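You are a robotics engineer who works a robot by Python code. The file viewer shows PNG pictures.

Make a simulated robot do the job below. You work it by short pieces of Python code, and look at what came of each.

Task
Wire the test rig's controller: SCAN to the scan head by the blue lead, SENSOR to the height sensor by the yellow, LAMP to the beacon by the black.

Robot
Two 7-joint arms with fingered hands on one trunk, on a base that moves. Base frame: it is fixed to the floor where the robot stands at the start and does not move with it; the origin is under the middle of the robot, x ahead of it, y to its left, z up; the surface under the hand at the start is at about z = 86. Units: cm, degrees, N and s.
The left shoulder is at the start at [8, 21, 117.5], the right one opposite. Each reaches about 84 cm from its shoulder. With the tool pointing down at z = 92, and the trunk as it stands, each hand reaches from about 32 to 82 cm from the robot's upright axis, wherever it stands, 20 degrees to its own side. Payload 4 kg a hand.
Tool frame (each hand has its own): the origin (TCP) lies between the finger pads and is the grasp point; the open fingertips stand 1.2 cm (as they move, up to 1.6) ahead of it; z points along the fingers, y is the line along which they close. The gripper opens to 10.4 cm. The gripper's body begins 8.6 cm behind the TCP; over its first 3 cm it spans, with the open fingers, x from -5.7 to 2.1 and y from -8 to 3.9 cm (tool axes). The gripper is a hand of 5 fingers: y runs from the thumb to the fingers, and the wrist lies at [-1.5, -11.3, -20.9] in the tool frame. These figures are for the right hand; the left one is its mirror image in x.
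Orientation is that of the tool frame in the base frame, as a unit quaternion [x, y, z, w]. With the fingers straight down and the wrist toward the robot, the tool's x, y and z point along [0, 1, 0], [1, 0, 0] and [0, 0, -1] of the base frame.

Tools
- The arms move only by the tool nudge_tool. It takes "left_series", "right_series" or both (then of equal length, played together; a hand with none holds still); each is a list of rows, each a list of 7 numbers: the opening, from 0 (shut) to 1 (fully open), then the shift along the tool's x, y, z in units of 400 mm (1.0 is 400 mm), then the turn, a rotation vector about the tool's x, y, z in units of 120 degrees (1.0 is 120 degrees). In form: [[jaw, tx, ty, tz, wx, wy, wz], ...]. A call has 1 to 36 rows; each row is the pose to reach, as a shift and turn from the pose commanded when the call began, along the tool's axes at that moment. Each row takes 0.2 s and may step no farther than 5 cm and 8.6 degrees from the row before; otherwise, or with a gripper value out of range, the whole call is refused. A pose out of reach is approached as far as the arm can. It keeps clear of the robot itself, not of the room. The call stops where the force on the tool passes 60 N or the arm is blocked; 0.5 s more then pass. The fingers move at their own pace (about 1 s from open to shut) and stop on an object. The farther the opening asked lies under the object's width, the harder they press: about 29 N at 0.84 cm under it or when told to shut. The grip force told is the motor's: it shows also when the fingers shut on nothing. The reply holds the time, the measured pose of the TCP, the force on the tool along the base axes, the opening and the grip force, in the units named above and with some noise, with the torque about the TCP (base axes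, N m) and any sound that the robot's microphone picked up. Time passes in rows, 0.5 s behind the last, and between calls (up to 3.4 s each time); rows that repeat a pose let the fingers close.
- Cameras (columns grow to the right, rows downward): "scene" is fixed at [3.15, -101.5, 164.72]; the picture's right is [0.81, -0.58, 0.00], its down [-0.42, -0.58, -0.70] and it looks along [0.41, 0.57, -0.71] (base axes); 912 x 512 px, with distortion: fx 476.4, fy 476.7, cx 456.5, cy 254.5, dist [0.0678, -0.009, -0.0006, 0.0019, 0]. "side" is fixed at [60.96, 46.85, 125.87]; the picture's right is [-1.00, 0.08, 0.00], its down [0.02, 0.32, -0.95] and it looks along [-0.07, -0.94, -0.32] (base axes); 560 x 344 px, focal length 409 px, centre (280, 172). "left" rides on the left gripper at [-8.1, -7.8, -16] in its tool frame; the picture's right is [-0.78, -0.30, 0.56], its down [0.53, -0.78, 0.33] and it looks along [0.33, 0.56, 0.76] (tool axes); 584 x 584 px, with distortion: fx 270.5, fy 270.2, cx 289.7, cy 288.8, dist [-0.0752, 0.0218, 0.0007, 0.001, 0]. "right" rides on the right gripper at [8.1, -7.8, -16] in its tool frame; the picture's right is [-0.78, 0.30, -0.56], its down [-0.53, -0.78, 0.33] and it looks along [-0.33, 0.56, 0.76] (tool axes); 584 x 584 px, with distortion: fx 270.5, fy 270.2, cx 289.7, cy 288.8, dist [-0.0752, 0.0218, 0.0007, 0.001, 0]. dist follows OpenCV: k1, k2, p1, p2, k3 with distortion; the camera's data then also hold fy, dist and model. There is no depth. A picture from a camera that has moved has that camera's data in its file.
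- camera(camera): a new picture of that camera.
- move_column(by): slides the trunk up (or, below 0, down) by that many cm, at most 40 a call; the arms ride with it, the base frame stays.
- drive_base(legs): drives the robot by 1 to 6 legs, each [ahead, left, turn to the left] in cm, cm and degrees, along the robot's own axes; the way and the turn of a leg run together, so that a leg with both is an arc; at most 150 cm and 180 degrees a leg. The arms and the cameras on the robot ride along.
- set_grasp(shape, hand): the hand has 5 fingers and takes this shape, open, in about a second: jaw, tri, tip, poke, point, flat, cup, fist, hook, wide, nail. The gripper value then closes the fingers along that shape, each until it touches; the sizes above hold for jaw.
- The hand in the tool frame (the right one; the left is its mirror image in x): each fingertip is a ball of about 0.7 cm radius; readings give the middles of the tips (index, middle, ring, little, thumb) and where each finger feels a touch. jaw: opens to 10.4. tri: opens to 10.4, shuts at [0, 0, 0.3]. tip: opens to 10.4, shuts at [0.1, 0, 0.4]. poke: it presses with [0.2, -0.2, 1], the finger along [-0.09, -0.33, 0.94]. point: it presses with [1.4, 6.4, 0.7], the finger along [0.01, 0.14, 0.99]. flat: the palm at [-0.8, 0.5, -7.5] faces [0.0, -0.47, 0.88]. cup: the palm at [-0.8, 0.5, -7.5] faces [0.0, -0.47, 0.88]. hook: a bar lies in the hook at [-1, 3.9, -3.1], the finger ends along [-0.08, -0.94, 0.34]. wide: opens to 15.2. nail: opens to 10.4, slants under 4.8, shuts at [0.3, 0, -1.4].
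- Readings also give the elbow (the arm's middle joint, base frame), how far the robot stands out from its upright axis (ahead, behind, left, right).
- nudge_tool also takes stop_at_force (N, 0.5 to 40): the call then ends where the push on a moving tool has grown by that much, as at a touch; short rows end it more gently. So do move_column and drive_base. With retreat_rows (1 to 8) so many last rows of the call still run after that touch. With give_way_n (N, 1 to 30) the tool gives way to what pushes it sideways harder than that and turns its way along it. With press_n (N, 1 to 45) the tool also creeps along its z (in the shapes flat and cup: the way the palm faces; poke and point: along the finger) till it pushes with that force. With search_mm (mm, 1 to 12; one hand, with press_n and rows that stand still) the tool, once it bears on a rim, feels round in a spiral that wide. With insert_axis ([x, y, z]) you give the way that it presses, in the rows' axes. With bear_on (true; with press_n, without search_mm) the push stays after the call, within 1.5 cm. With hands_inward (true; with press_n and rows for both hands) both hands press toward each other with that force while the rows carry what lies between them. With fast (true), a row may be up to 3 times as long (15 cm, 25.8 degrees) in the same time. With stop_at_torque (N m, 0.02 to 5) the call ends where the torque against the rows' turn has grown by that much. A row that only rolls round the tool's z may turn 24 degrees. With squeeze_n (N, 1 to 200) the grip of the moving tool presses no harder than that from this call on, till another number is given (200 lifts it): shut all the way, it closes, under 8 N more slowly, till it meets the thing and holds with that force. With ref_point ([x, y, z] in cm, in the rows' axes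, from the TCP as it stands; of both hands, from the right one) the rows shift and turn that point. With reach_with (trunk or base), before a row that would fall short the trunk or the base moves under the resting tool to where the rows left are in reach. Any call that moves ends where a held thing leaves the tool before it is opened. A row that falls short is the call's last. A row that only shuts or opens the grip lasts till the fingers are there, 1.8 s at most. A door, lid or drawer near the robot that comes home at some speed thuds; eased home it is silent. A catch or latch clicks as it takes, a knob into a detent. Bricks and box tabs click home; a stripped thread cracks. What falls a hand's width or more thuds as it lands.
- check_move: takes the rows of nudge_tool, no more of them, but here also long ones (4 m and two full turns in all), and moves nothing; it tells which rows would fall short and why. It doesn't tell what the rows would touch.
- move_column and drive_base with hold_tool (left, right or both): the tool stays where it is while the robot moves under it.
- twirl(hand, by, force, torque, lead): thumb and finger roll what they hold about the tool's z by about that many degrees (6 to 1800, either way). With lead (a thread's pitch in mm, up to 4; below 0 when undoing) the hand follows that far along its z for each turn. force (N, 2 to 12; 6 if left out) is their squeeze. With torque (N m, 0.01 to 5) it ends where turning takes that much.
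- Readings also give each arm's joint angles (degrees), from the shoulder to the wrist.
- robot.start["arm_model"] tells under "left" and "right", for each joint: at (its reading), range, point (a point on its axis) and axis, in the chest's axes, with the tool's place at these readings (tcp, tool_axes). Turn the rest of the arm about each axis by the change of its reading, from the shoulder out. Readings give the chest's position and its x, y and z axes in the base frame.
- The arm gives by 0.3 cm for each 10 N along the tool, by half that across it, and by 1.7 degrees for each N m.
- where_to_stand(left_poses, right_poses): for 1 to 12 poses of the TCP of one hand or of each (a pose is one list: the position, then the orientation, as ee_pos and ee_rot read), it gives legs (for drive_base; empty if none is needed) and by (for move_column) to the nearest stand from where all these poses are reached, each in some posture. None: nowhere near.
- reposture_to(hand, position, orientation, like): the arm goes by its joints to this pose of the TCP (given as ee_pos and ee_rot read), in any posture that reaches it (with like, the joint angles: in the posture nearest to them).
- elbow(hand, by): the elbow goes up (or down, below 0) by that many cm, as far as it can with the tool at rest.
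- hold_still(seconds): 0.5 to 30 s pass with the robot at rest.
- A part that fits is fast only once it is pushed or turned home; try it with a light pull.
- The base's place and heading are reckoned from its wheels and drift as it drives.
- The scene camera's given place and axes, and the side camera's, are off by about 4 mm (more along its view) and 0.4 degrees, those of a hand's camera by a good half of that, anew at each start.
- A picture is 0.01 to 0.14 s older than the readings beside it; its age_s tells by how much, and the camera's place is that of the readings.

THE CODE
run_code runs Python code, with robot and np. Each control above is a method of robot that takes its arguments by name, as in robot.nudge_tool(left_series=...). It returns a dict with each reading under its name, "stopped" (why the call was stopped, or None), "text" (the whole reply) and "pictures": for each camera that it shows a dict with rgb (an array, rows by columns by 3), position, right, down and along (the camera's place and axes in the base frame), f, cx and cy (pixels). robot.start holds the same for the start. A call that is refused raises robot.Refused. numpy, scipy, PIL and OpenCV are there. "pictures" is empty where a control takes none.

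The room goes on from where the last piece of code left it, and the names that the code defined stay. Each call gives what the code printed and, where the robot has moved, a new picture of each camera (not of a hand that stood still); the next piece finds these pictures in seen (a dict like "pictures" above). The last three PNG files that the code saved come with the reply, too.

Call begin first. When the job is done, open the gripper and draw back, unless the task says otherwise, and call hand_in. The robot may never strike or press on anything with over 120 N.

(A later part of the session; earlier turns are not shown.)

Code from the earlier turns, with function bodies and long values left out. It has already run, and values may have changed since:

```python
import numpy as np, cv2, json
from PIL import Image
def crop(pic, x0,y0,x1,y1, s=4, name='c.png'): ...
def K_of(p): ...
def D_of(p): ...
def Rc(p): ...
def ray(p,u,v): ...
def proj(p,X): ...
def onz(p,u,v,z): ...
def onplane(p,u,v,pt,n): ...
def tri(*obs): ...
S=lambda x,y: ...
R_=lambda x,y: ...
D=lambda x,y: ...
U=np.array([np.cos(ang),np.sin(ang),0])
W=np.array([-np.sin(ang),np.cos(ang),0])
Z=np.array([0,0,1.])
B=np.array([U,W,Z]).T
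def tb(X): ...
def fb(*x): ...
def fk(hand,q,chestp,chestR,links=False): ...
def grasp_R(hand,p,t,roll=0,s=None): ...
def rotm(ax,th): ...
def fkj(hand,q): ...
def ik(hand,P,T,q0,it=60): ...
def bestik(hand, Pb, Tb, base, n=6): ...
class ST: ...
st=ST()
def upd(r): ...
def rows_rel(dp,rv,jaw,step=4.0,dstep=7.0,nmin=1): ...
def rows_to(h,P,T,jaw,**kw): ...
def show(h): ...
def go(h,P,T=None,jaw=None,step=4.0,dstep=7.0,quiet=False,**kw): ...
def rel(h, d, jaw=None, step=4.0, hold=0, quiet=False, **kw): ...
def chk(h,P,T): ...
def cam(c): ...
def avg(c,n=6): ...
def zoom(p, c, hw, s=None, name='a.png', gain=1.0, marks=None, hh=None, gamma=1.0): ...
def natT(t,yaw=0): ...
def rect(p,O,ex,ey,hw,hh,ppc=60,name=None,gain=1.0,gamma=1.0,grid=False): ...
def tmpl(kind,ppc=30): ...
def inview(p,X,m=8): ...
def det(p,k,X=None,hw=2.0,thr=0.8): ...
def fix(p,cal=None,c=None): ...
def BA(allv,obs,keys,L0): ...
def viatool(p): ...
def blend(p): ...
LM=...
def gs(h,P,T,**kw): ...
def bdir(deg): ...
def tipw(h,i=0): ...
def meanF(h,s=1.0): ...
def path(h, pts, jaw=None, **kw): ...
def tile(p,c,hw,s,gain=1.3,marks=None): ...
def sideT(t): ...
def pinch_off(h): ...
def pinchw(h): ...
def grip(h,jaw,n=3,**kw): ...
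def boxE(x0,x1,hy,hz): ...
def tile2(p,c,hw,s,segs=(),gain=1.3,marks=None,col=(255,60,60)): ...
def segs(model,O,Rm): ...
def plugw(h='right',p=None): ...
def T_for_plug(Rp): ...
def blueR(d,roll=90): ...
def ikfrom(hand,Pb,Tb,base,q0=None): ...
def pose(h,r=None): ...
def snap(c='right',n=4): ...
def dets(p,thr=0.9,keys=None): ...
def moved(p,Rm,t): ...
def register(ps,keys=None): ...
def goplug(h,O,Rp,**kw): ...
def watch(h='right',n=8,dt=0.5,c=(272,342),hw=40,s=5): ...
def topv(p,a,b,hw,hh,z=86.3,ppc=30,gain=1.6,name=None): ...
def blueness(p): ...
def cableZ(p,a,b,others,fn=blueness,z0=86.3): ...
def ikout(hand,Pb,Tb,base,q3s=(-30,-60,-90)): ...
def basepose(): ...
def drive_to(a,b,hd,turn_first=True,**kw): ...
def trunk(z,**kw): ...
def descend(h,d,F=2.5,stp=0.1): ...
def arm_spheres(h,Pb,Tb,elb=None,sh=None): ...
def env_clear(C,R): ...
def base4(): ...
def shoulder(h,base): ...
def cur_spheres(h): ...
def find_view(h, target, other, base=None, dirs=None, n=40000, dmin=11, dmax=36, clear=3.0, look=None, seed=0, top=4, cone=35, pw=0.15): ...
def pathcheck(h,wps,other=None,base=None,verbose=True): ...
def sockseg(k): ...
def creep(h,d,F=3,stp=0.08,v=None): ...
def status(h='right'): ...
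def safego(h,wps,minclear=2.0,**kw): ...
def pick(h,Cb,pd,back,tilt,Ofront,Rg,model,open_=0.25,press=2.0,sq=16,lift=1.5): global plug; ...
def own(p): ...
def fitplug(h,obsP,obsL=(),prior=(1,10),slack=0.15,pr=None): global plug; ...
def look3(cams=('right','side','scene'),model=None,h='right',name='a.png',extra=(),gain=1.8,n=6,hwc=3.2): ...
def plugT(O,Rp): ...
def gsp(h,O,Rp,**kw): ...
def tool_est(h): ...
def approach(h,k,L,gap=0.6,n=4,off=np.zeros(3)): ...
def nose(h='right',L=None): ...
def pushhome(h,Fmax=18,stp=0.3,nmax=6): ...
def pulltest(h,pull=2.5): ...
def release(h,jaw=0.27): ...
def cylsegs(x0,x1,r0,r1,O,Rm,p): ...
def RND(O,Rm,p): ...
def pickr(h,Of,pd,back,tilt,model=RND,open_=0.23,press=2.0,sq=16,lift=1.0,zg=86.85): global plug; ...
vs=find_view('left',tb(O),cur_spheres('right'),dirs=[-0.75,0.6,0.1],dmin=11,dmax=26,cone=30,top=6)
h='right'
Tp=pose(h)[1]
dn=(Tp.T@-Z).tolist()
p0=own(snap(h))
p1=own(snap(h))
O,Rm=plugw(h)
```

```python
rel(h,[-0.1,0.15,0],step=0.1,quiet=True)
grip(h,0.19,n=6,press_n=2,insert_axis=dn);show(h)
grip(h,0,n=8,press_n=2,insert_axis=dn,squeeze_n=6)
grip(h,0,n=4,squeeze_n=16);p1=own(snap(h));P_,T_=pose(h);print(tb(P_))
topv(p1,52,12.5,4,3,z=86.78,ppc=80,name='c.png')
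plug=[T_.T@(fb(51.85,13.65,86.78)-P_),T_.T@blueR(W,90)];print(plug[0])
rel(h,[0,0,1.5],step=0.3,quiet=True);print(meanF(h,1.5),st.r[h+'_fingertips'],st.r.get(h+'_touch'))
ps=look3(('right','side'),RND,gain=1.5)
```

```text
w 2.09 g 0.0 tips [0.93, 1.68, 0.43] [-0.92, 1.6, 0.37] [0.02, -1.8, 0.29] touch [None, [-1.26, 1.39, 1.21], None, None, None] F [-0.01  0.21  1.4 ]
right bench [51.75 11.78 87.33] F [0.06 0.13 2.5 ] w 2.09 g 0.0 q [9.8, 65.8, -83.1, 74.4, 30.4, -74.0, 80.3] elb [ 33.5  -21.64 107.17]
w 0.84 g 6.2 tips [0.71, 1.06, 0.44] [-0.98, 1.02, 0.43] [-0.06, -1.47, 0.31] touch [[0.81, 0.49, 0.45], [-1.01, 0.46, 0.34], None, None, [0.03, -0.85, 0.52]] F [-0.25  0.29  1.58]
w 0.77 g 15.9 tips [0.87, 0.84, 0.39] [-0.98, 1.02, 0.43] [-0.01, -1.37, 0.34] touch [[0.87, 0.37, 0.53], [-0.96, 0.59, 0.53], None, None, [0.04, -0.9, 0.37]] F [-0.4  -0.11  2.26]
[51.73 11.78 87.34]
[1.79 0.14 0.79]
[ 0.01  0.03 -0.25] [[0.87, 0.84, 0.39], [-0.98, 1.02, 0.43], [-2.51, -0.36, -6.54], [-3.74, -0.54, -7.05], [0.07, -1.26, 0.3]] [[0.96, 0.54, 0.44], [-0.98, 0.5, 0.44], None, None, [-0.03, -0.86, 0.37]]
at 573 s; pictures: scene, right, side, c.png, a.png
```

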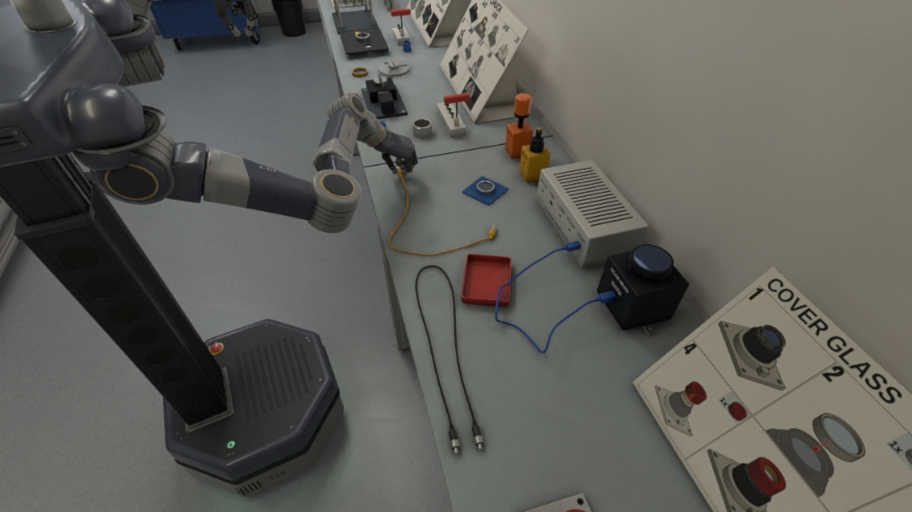

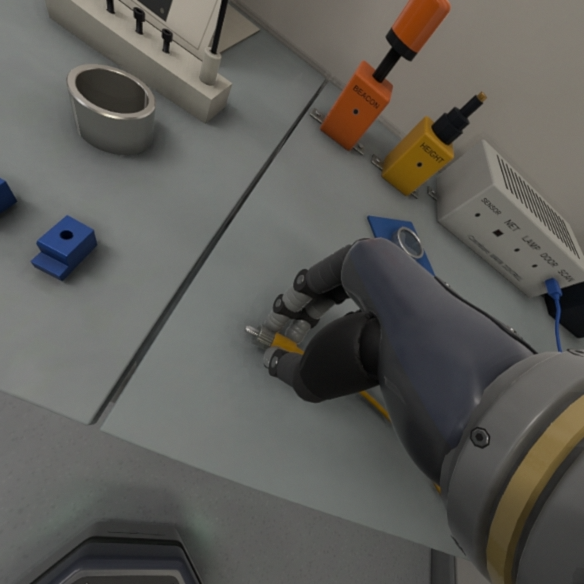

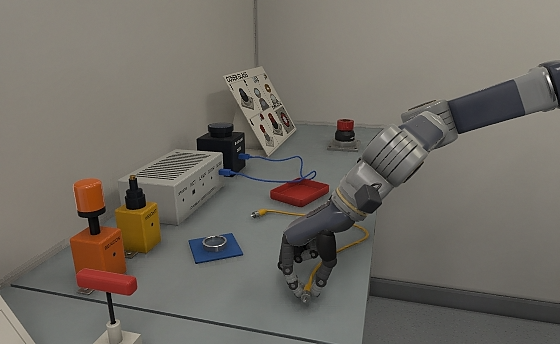

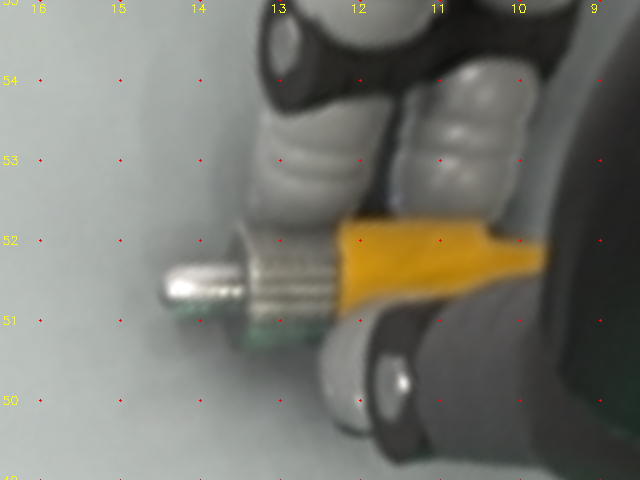

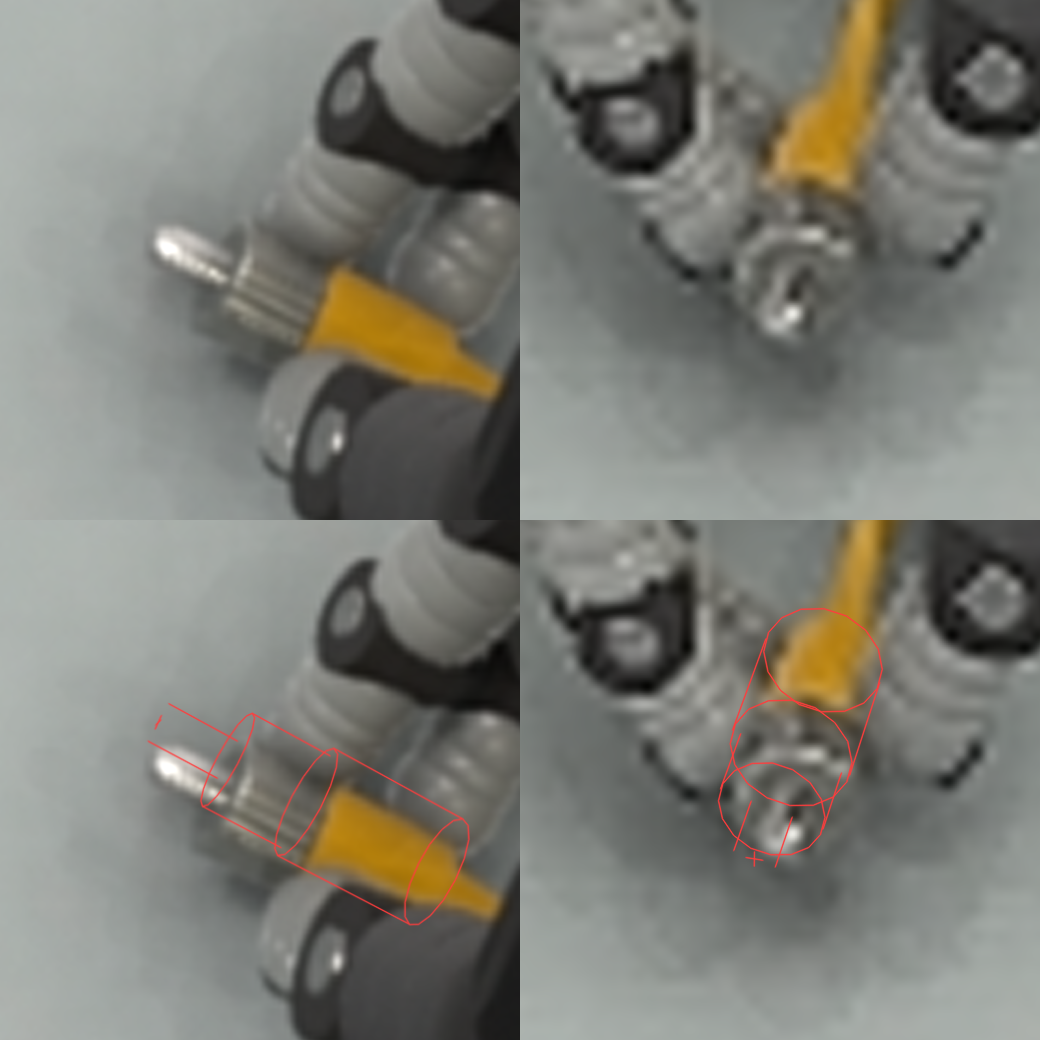

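```python
pr=own(ps[0]);psd=ps[1]
zr=zoom(pr,np.array([274.,340.]),35,12,'a.png',1.4)
zs=zoom(psd,plugw(h)[0],20,20,'b.png',1.4)
Th=grasp_R('right',U,7)
for base in [(13,36,20,129),(13,32,20,129),(13,28,20,129),(13,30,30,129),(12,30,10,129),(13,36,20,125),(13,30,20,125),(13,40,20,129)]:
    o=[]
    for Pb in [(82.1,2.5,91.6),(70,2.5,95),(58,8,97),(82.1,-10,91.6),(70,-10,95)]:
        q,e,m,el=ikfrom('right',np.array(Pb),B.T@Th,base,q0=[40,70,-80,60,30,-40,30]);o.append((e,m))
    print(base,[(float(e),m) for e,m in o],q,el)
```

```text
a.png origin 239 305 scale 12
b.png origin 283 278 scale 20
(13, 36, 20, 129) [(0.0, 26), (0.0, 9), (0.0, 0), (0.0, 31), (0.0, 21)] [ 74.  42. -49.  77.  -5. -94.  81.] [ 37.   3. 106.]
(13, 32, 20, 129) [(0.0, 22), (0.0, 5), (2.03, 0), (0.0, 34), (0.0, 17)] [ 71.  40. -49.  81.  -7. -98.  84.] [ 38.   0. 105.]
(13, 28, 20, 129) [(0.0, 20), (0.0, 3), (3.71, 0), (0.0, 30), (0.0, 13)] [  66.   37.  -49.   84.  -10. -102.   87.] [ 38.  -2. 105.]
(13, 30, 30, 129) [(0.0, 19), (0.0, 6), (1.94, 0), (0.0, 31), (0.0, 18)] [ 75.  31. -33.  86. -18. -97.  74.] [ 39.   5. 102.]
(12, 30, 10, 129) [(0.0, 25), (0.0, 4), (1.45, 0), (0.0, 20), (0.0, 15)] [  54.   47.  -56.   73.    0. -100.   95.] [ 38.  -5. 108.]
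(13, 36, 20, 125) [(0.0, 20), (0.0, 3), (1.94, 0), (0.0, 34), (0.0, 16)] [ 75.  47. -49.  80.  -1. -99.  80.] [ 38.   1. 104.]
(13, 30, 20, 125) [(0.0, 16), (0.48, 0), (1.81, 0), (0.0, 27), (0.0, 9)] [  69.   44.  -50.   85.   -5. -106.   85.] [ 39.  -3. 102.]
(13, 40, 20, 129) [(0.0, 29), (0.0, 12), (0.0, 4), (0.0, 23), (0.0, 26)] [ 76.  45. -48.  72.  -2. -89.  78.] [ 37.   5. 107.]
at 573 s; pictures: a.png, b.png
```

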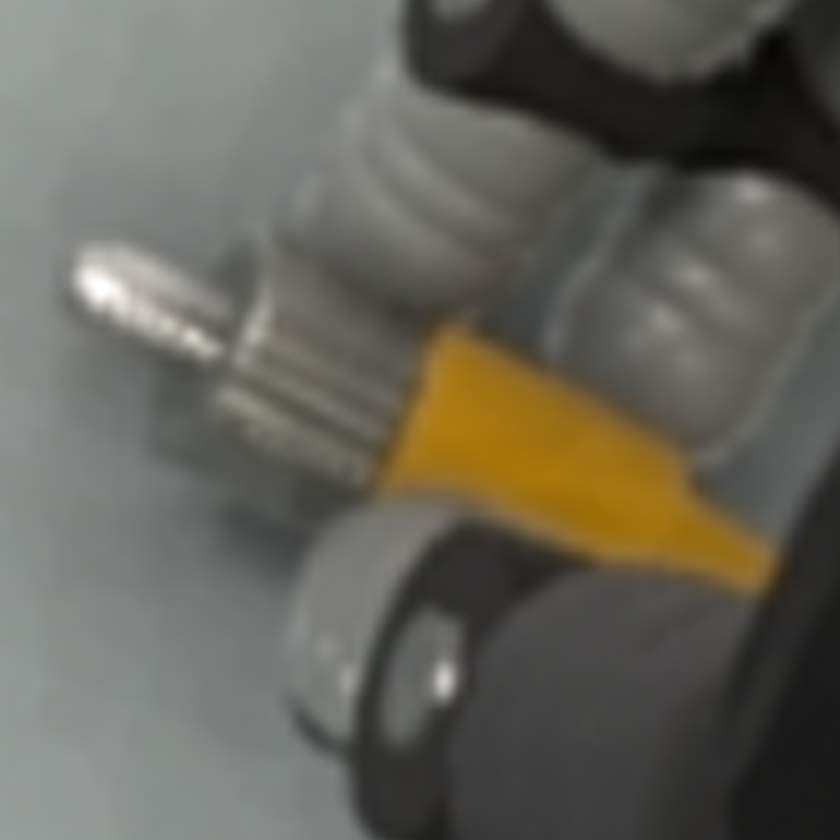

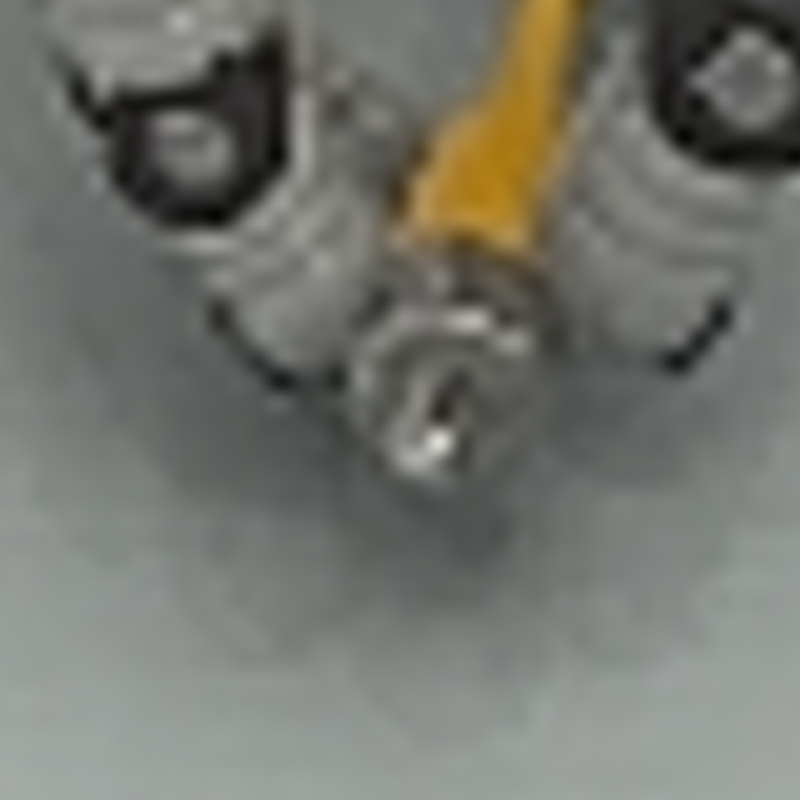

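```python
fitplug(h,[((0.7,0,0),zr(112,285)),((0,0,0),zr(213,340)),((0,0,0),zs(450,385)),((0.7,0,0),zs(420,455))],[((0,0,0),(-4,0,0),zr(765,580)),((0,0,0),(-4,0,0),zs(535,70))],prior=(0.5,6),slack=0.25)
ps=look3(('right','side'),RND,gain=1.5)
O,Rm=plugw(h);print(tb(O),tb(Rm[:,0]))
rel(h,[1,-3,4],step=0.8)
trunk(129,hold_tool='right')
P_,T_=pose(h)
for base in [(-5.3,0,9.6,129),(-5.3,0,20,129),(-3,12,20,129),(0,25,20,129),(2,38,20,129),(11,38,20,129)]:
    o=[]
    for yaw in(90,70,50,30):
        q,e,m,el=ikfrom('right',tb(P_),B.T@grasp_R('right',bdir(yaw),7),base);o.append((yaw,float(e),m))
    print(base,o)
```

```text
delta [-0.15 -0.36  0.01  0.01  1.82 -4.45 -0.07  0.06 -0.07] rms 0.2971403378720751 
 [ 1.64 -0.23  0.8 ] [ 0.98 -0.02  0.2 ] [ 0.2  -0.   -0.98]
[51.54 13.49 88.08] [-0.03  1.   -0.08]
right bench [52.74  8.91 92.81] F [-0.19 -0.07 -0.1 ] w 0.78 g 16.0 q [15.3, 70.4, -79.6, 80.5, 35.6, -79.1, 75.7] elb [ 33.97 -24.19 109.42]
chest z 129.15
(-5.3, 0, 9.6, 129) [(90, 0.0, 46), (70, 0.0, 34), (50, 0.0, 23), (30, 0.0, 17)]
(-5.3, 0, 20, 129) [(90, 0.0, 43), (70, 0.0, 29), (50, 0.0, 18), (30, 0.0, 11)]
(-3, 12, 20, 129) [(90, 0.0, 46), (70, 0.0, 31), (50, 0.0, 17), (30, 0.0, 8)]
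(0, 25, 20, 129) [(90, 0.0, 19), (70, 0.0, 23), (50, 0.0, 25), (30, 0.0, 11)]
(2, 38, 20, 129) [(90, 0.0, 8), (70, 0.0, 10), (50, 0.0, 13), (30, 0.0, 16)]
(11, 38, 20, 129) [(90, 0.05, 0), (70, 0.0, 3), (50, 0.0, 7), (30, 0.0, 11)]
at 577 s; pictures: scene, right, left, side, a.png
```

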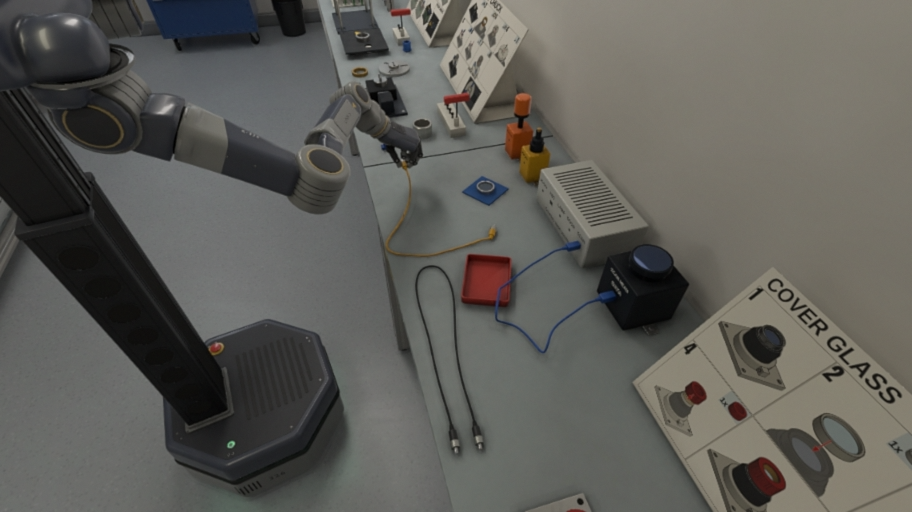

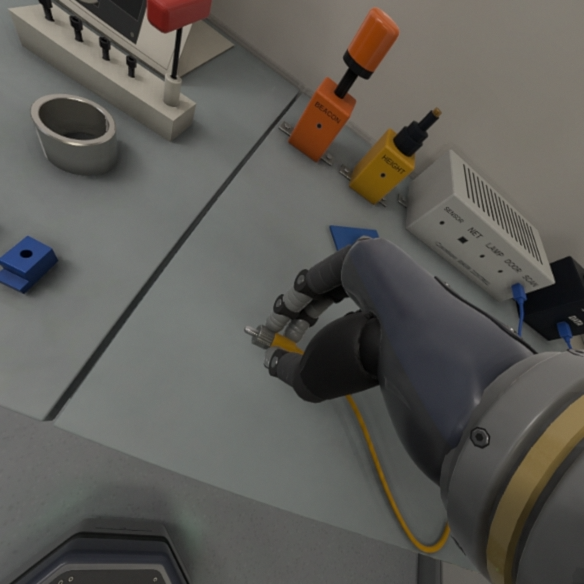

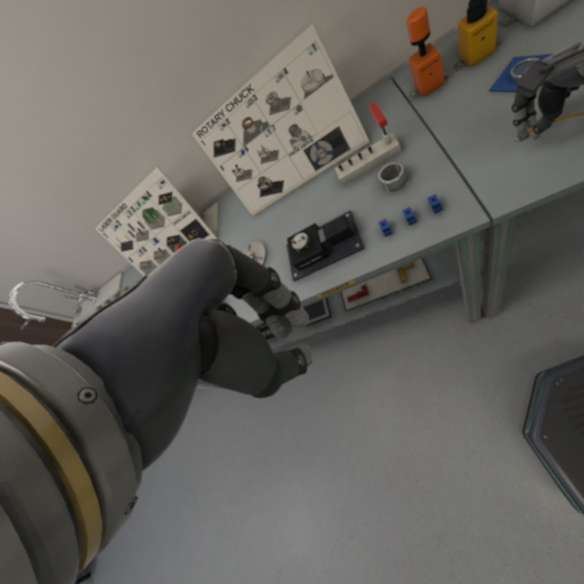

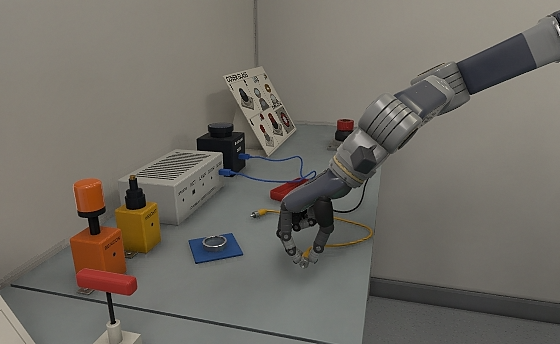

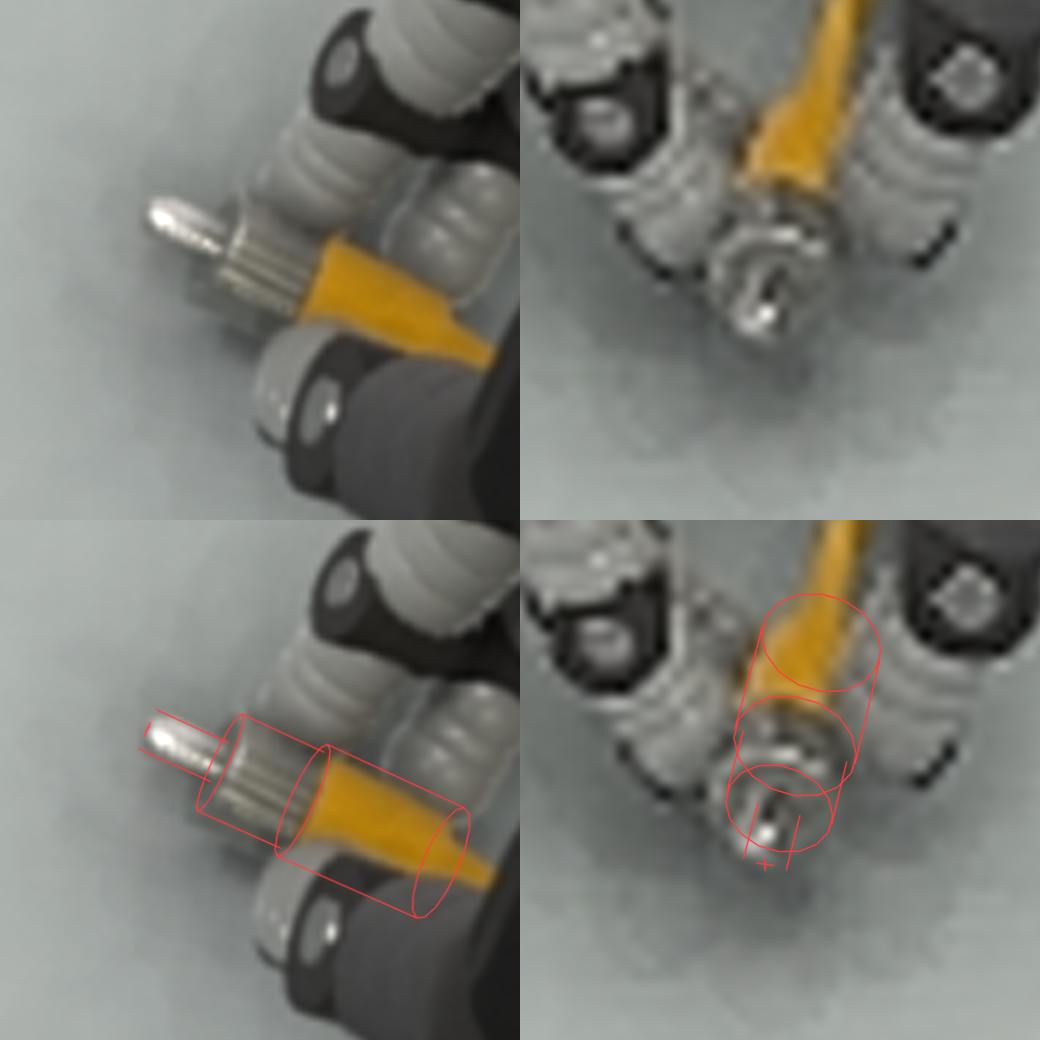

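```python
go(h,fb(56,10,93),grasp_R(h,bdir(60),7),step=1.0,dstep=3)
drive_to(0,25,20,hold_tool='right');show(h)
go(h,fb(61,11,95),grasp_R(h,bdir(35),7),step=1.0,dstep=3)
upd(robot.hold_still(seconds=1))
q=snap('scene',4);topv(q,62,-10,35,22,z=86.3,ppc=12,name='b.png')
```

```text
right bench [55.85 10.19 93.09] F [-0.03 -0.22  1.  ] w 0.76 g 16.1 q [-2.4, 64.3, -77.7, 54.1, 24.3, -82.9, 101.9] elb [ 32.83 -15.78 115.94]
   err 0.26 cm 0.2 deg
base [ 0.66 25.01 19.92] chest z 129.15
right bench [56.09 10.1  93.15] F [ 0.38  0.13 -0.2 ] w 0.75 g 15.7 q [73.3, 56.3, -101.0, 105.4, 17.9, -81.4, 90.8] elb [ 28.42 -13.19 112.8 ]
right bench [61.27 11.28 95.08] F [ 0.04 -0.41 -0.2 ] w 0.68 g 16.3 q [52.3, 56.6, -84.4, 89.5, 19.1, -99.7, 106.8] elb [ 35.26  -7.18 112.32]
   err 0.40 cm 0.4 deg
at 590 s; pictures: scene, right, left, side, b.png
```

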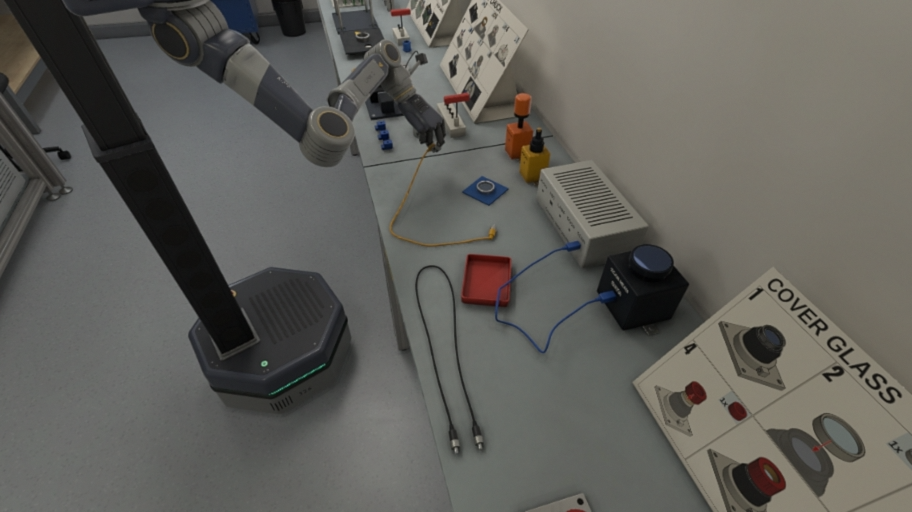

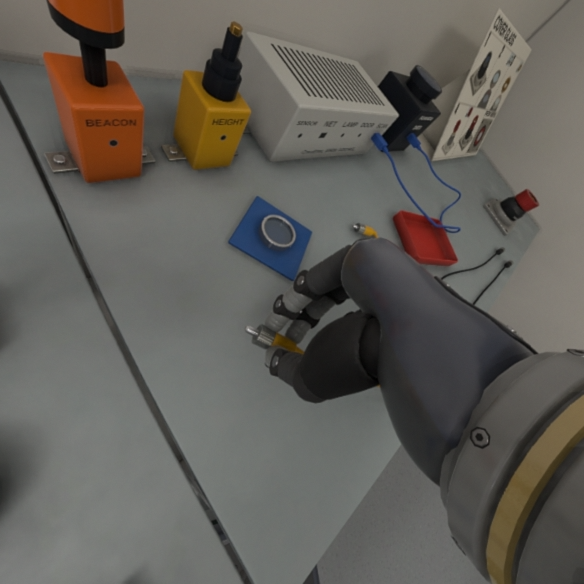

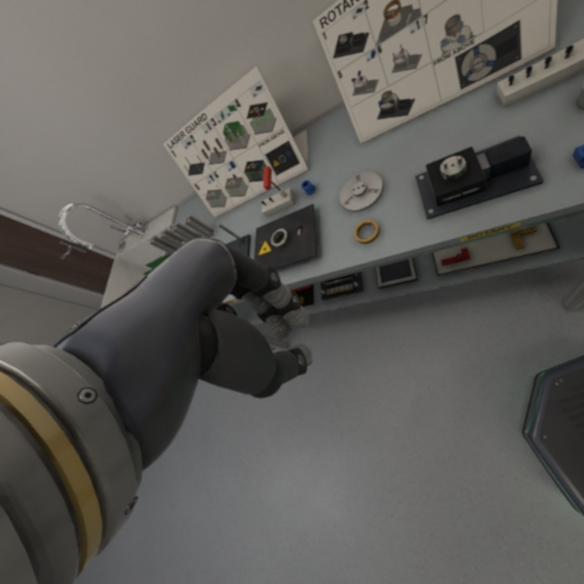

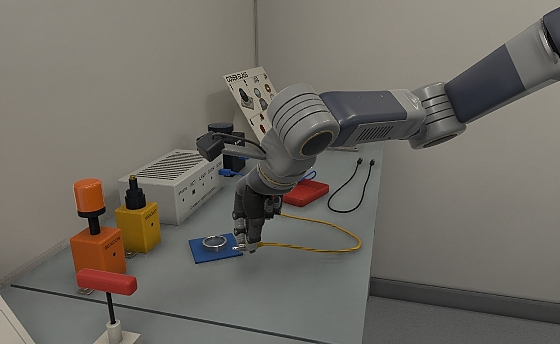

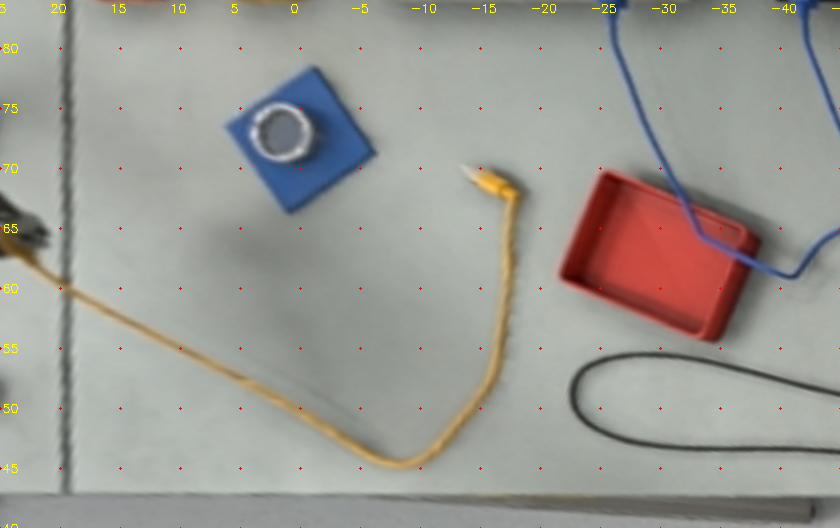

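```python
drive_to(3,37,20,hold_tool='right');show(h)
go(h,fb(66,7,96),grasp_R(h,bdir(18),8),step=1.0,dstep=3)
drive_to(11,39,20,hold_tool='right');show(h)
upd(robot.hold_still(seconds=1))
p1=snap(h,6);register([p1],keys=['SENSOR','NET','LAMP','DOOR','HEIGHT','BEACON'])
q=snap('scene',4);topv(q,62,-10,35,22,z=86.3,ppc=12,name='b.png');print(basepose())
```

```text
base [ 2.78 37.23 19.92] chest z 129.25
right bench [61.3  11.1  94.91] F [ 0.01 -0.63 -0.5 ] w 0.68 g 15.7 q [77.3, 56.8, -90.7, 97.9, 19.6, -90.3, 95.5] elb [ 29.63  -2.32 112.5 ]
right bench [65.81  7.04 96.29] F [-0.13  0.38 -0.7 ] w 0.69 g 16.1 q [68.3, 59.6, -81.5, 83.1, 20.6, -94.4, 103.1] elb [ 33.24  -0.43 113.54]
   err 0.35 cm 0.4 deg
base [11.47 38.93 20.02] chest z 129.02
right bench [65.95  7.11 96.15] F [-0.92  0.2   1.3 ] w 0.69 g 15.9 q [85.1, 55.0, -89.2, 101.5, 17.6, -98.7, 102.7] elb [ 34.6   -1.17 111.89]
reg [ 0.12  0.31 -0.1  -0.01] rms 0.06569560922014828 [['SENSOR', 'NET', 'LAMP', 'DOOR', 'HEIGHT', 'BEACON']]
(np.float64(11.678427528797183), np.float64(39.36542343667442), np.float64(19.913840140429087))
at 599 s; pictures: scene, right, left, side, b.png
```

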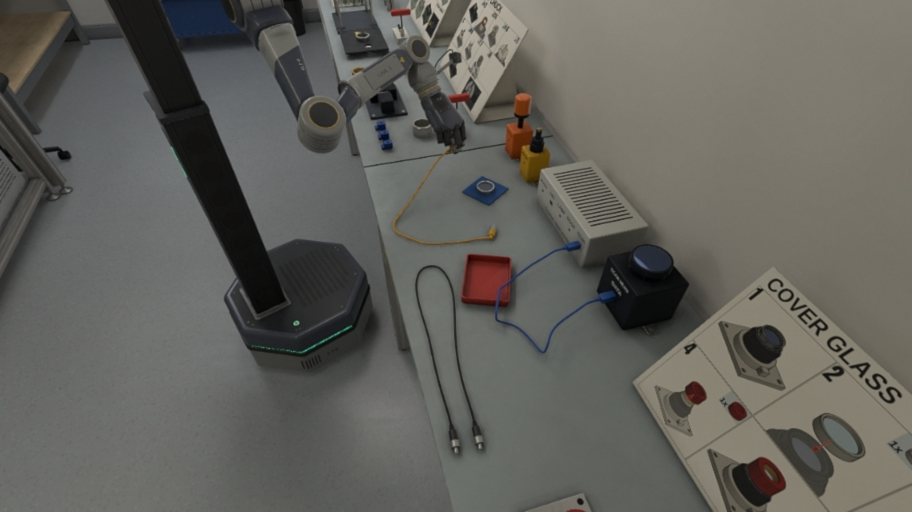

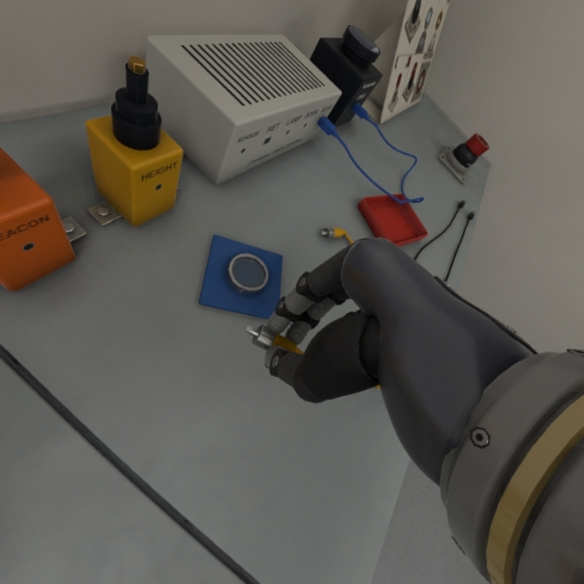

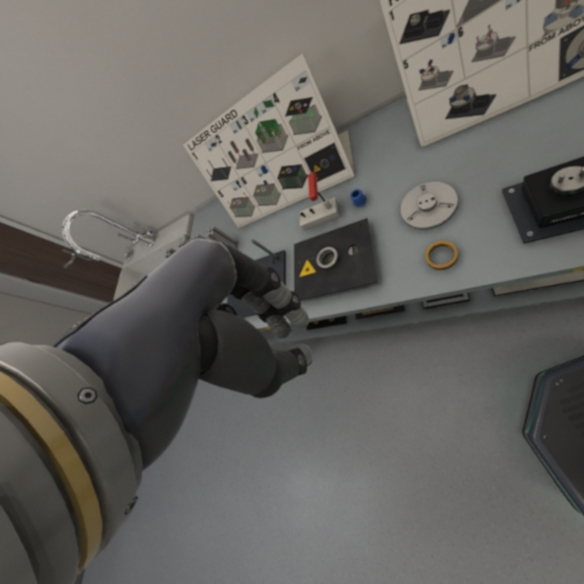

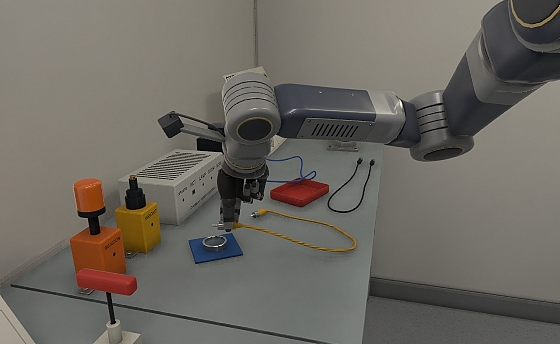

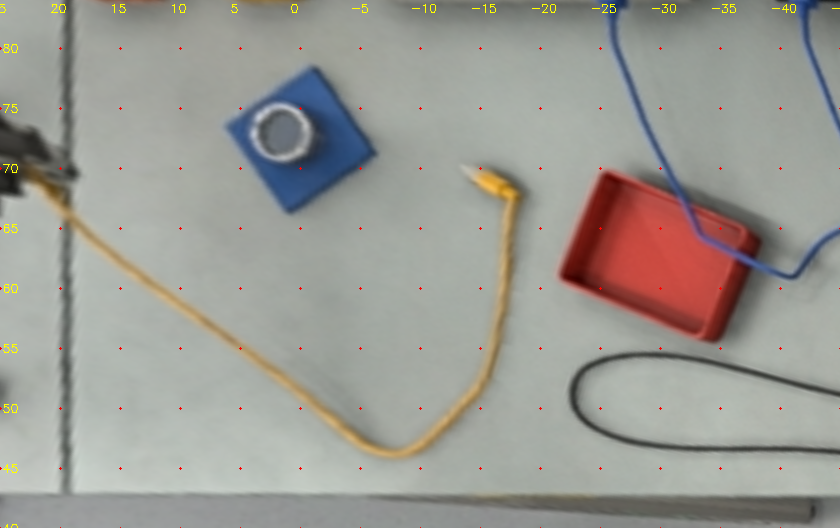

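```python
Rb=blueR(U,90)
print(pathcheck(h,[plugT(LM['HEIGHT']-U*10+Z*2,Rb),plugT(LM['HEIGHT']-U*5,Rb),plugT(LM['HEIGHT']-U*1.5,Rb),plugT(LM['HEIGHT'],Rb)]))
pa=gsp(h,LM['HEIGHT']-U*10+Z*2,Rb);show(h)
register([p1,pa],keys=['SENSOR','NET','LAMP','DOOR','HEIGHT','BEACON'])
ps=look3(('right','side','scene'),RND,gain=1.5,n=8)
```

```text
to [72.  2. 94.] env 4.1 (0, 'pad') arm 49.2 margin 17 err 0.00 q [ 73.  56. -80.  77.  17. -95. 114.]
to [77.  2. 92.] env 2.1 (0, 'pad') arm 49.0 margin 23 err 0.00 q [ 63.  58. -76.  61.  18. -88. 113.]
to [81.  2. 92.] env 1.6 (0, 'hs') arm 48.8 margin 29 err 0.00 q [ 55.  61. -73.  49.  19. -84. 112.]
to [82.  2. 92.] env 0.1 (0, 'hs') arm 48.6 margin 34 err 0.00 q [ 52.  63. -72.  43.  20. -81. 111.]
[[np.float64(4.118293117712997), (0, 'pad'), np.float64(49.20333836174463), np.float64(17.443494994668498), np.float64(2.5726097869889233e-14)], [np.float64(2.118293117712997), (0, 'pad'), np.float64(48.99937036589796), np.float64(23.106289687345452), np.float64(2.019733324309305e-14)], [np.float64(1.556814392266449), (0, 'hs'), np.float64(48.77892381304188), np.float64(29.00793714927927), np.float64(3.0328665073381655e-14)], [np.float64(0.05681439226644902), (0, 'hs'), np.float64(48.623727646998816), np.float64(33.60646815791053), np.float64(1.1199970020372512e-14)]]
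right bench [71.93  2.25 93.57] F [-0.69 -0.46  0.  ] w 0.78 g 15.8 q [73.1, 55.5, -79.7, 78.3, 15.9, -96.2, 114.0] elb [ 39.17   1.03 111.83]
reg [ 0.07  0.27 -0.13  0.03] rms 0.8055173901113127 [['SENSOR', 'NET', 'LAMP', 'DOOR', 'HEIGHT', 'BEACON'], ['SENSOR', 'NET', 'HEIGHT']]
at 602 s; pictures: scene, right, side, a.png
```

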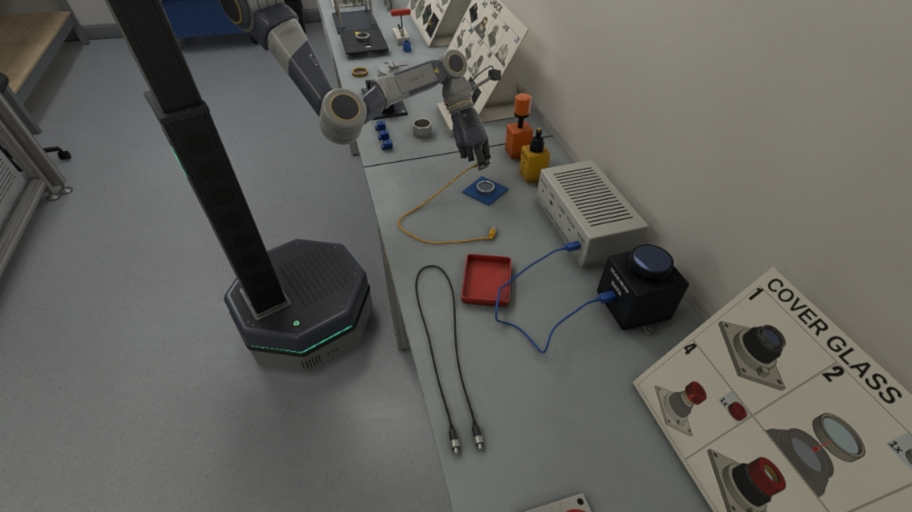

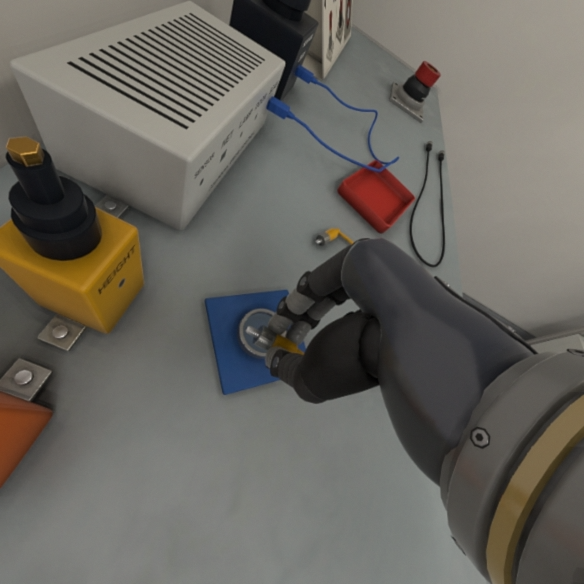

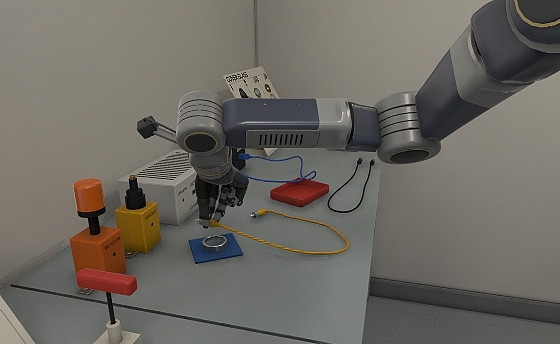

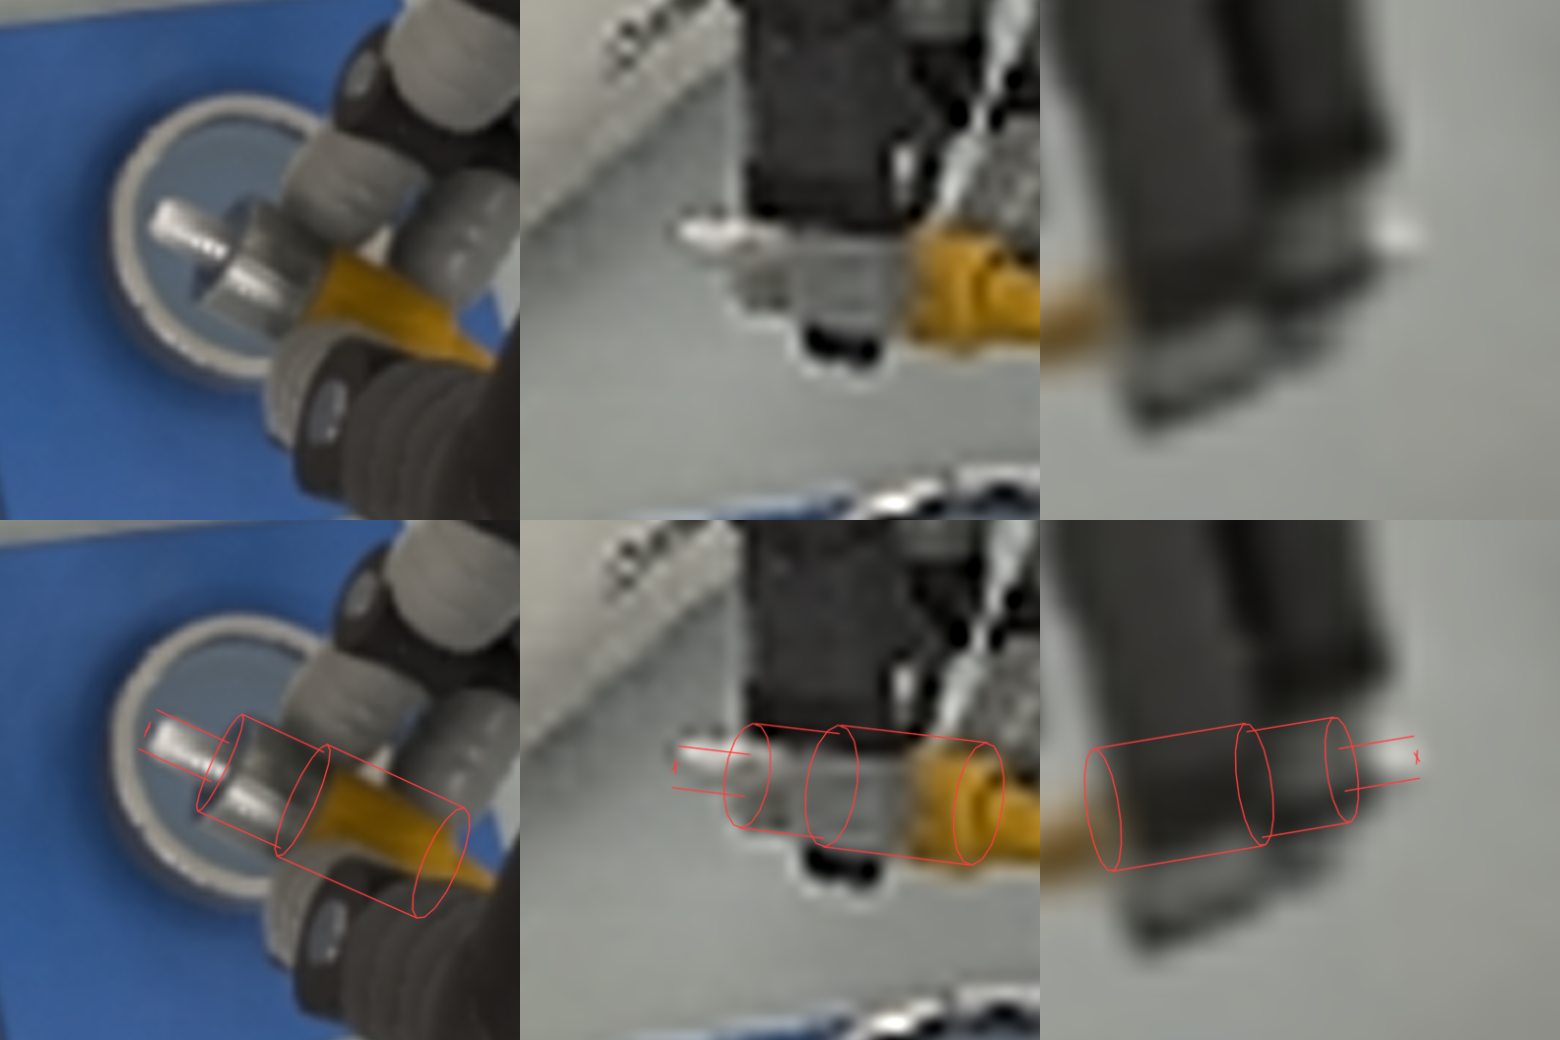

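```python
pa=snap(h,6);register([pa],keys=['SENSOR','NET','HEIGHT'])
pa=gsp(h,LM['HEIGHT']-U*8.5+Z*1.0+W*0.0,Rb);show(h)
pr=own(pa);psd=snap('side',10)
zr=zoom(pr,np.array([274.,340.]),35,12,'a.png',1.4)
zs=zoom(psd,plugw(h)[0]-U*1.5,24,20,'b.png',1.4,hh=16)
Image.fromarray(np.hstack([tile2(pa,LM[k],25,10,sockseg(k),gain=1.5) for k in('HEIGHT','SENSOR')]+[tile2(psd,LM['HEIGHT'],25,10,sockseg('HEIGHT'),gain=1.5)])).save('c.png')
```

```text
reg [-0.02 -0.16  0.24 -0.02] rms 0.17314678234836997 [['SENSOR', 'NET', 'HEIGHT']]
right bench [73.52  2.33 92.52] F [0.2  0.92 0.4 ] w 0.78 g 16.0 q [70.3, 55.7, -78.5, 73.4, 16.2, -93.1, 113.5] elb [ 40.28   1.46 111.86]
a.png origin 239 305 scale 12
b.png origin 176 209 scale 20
at 603 s; pictures: scene, right, side, a.png, b.png, c.png
```

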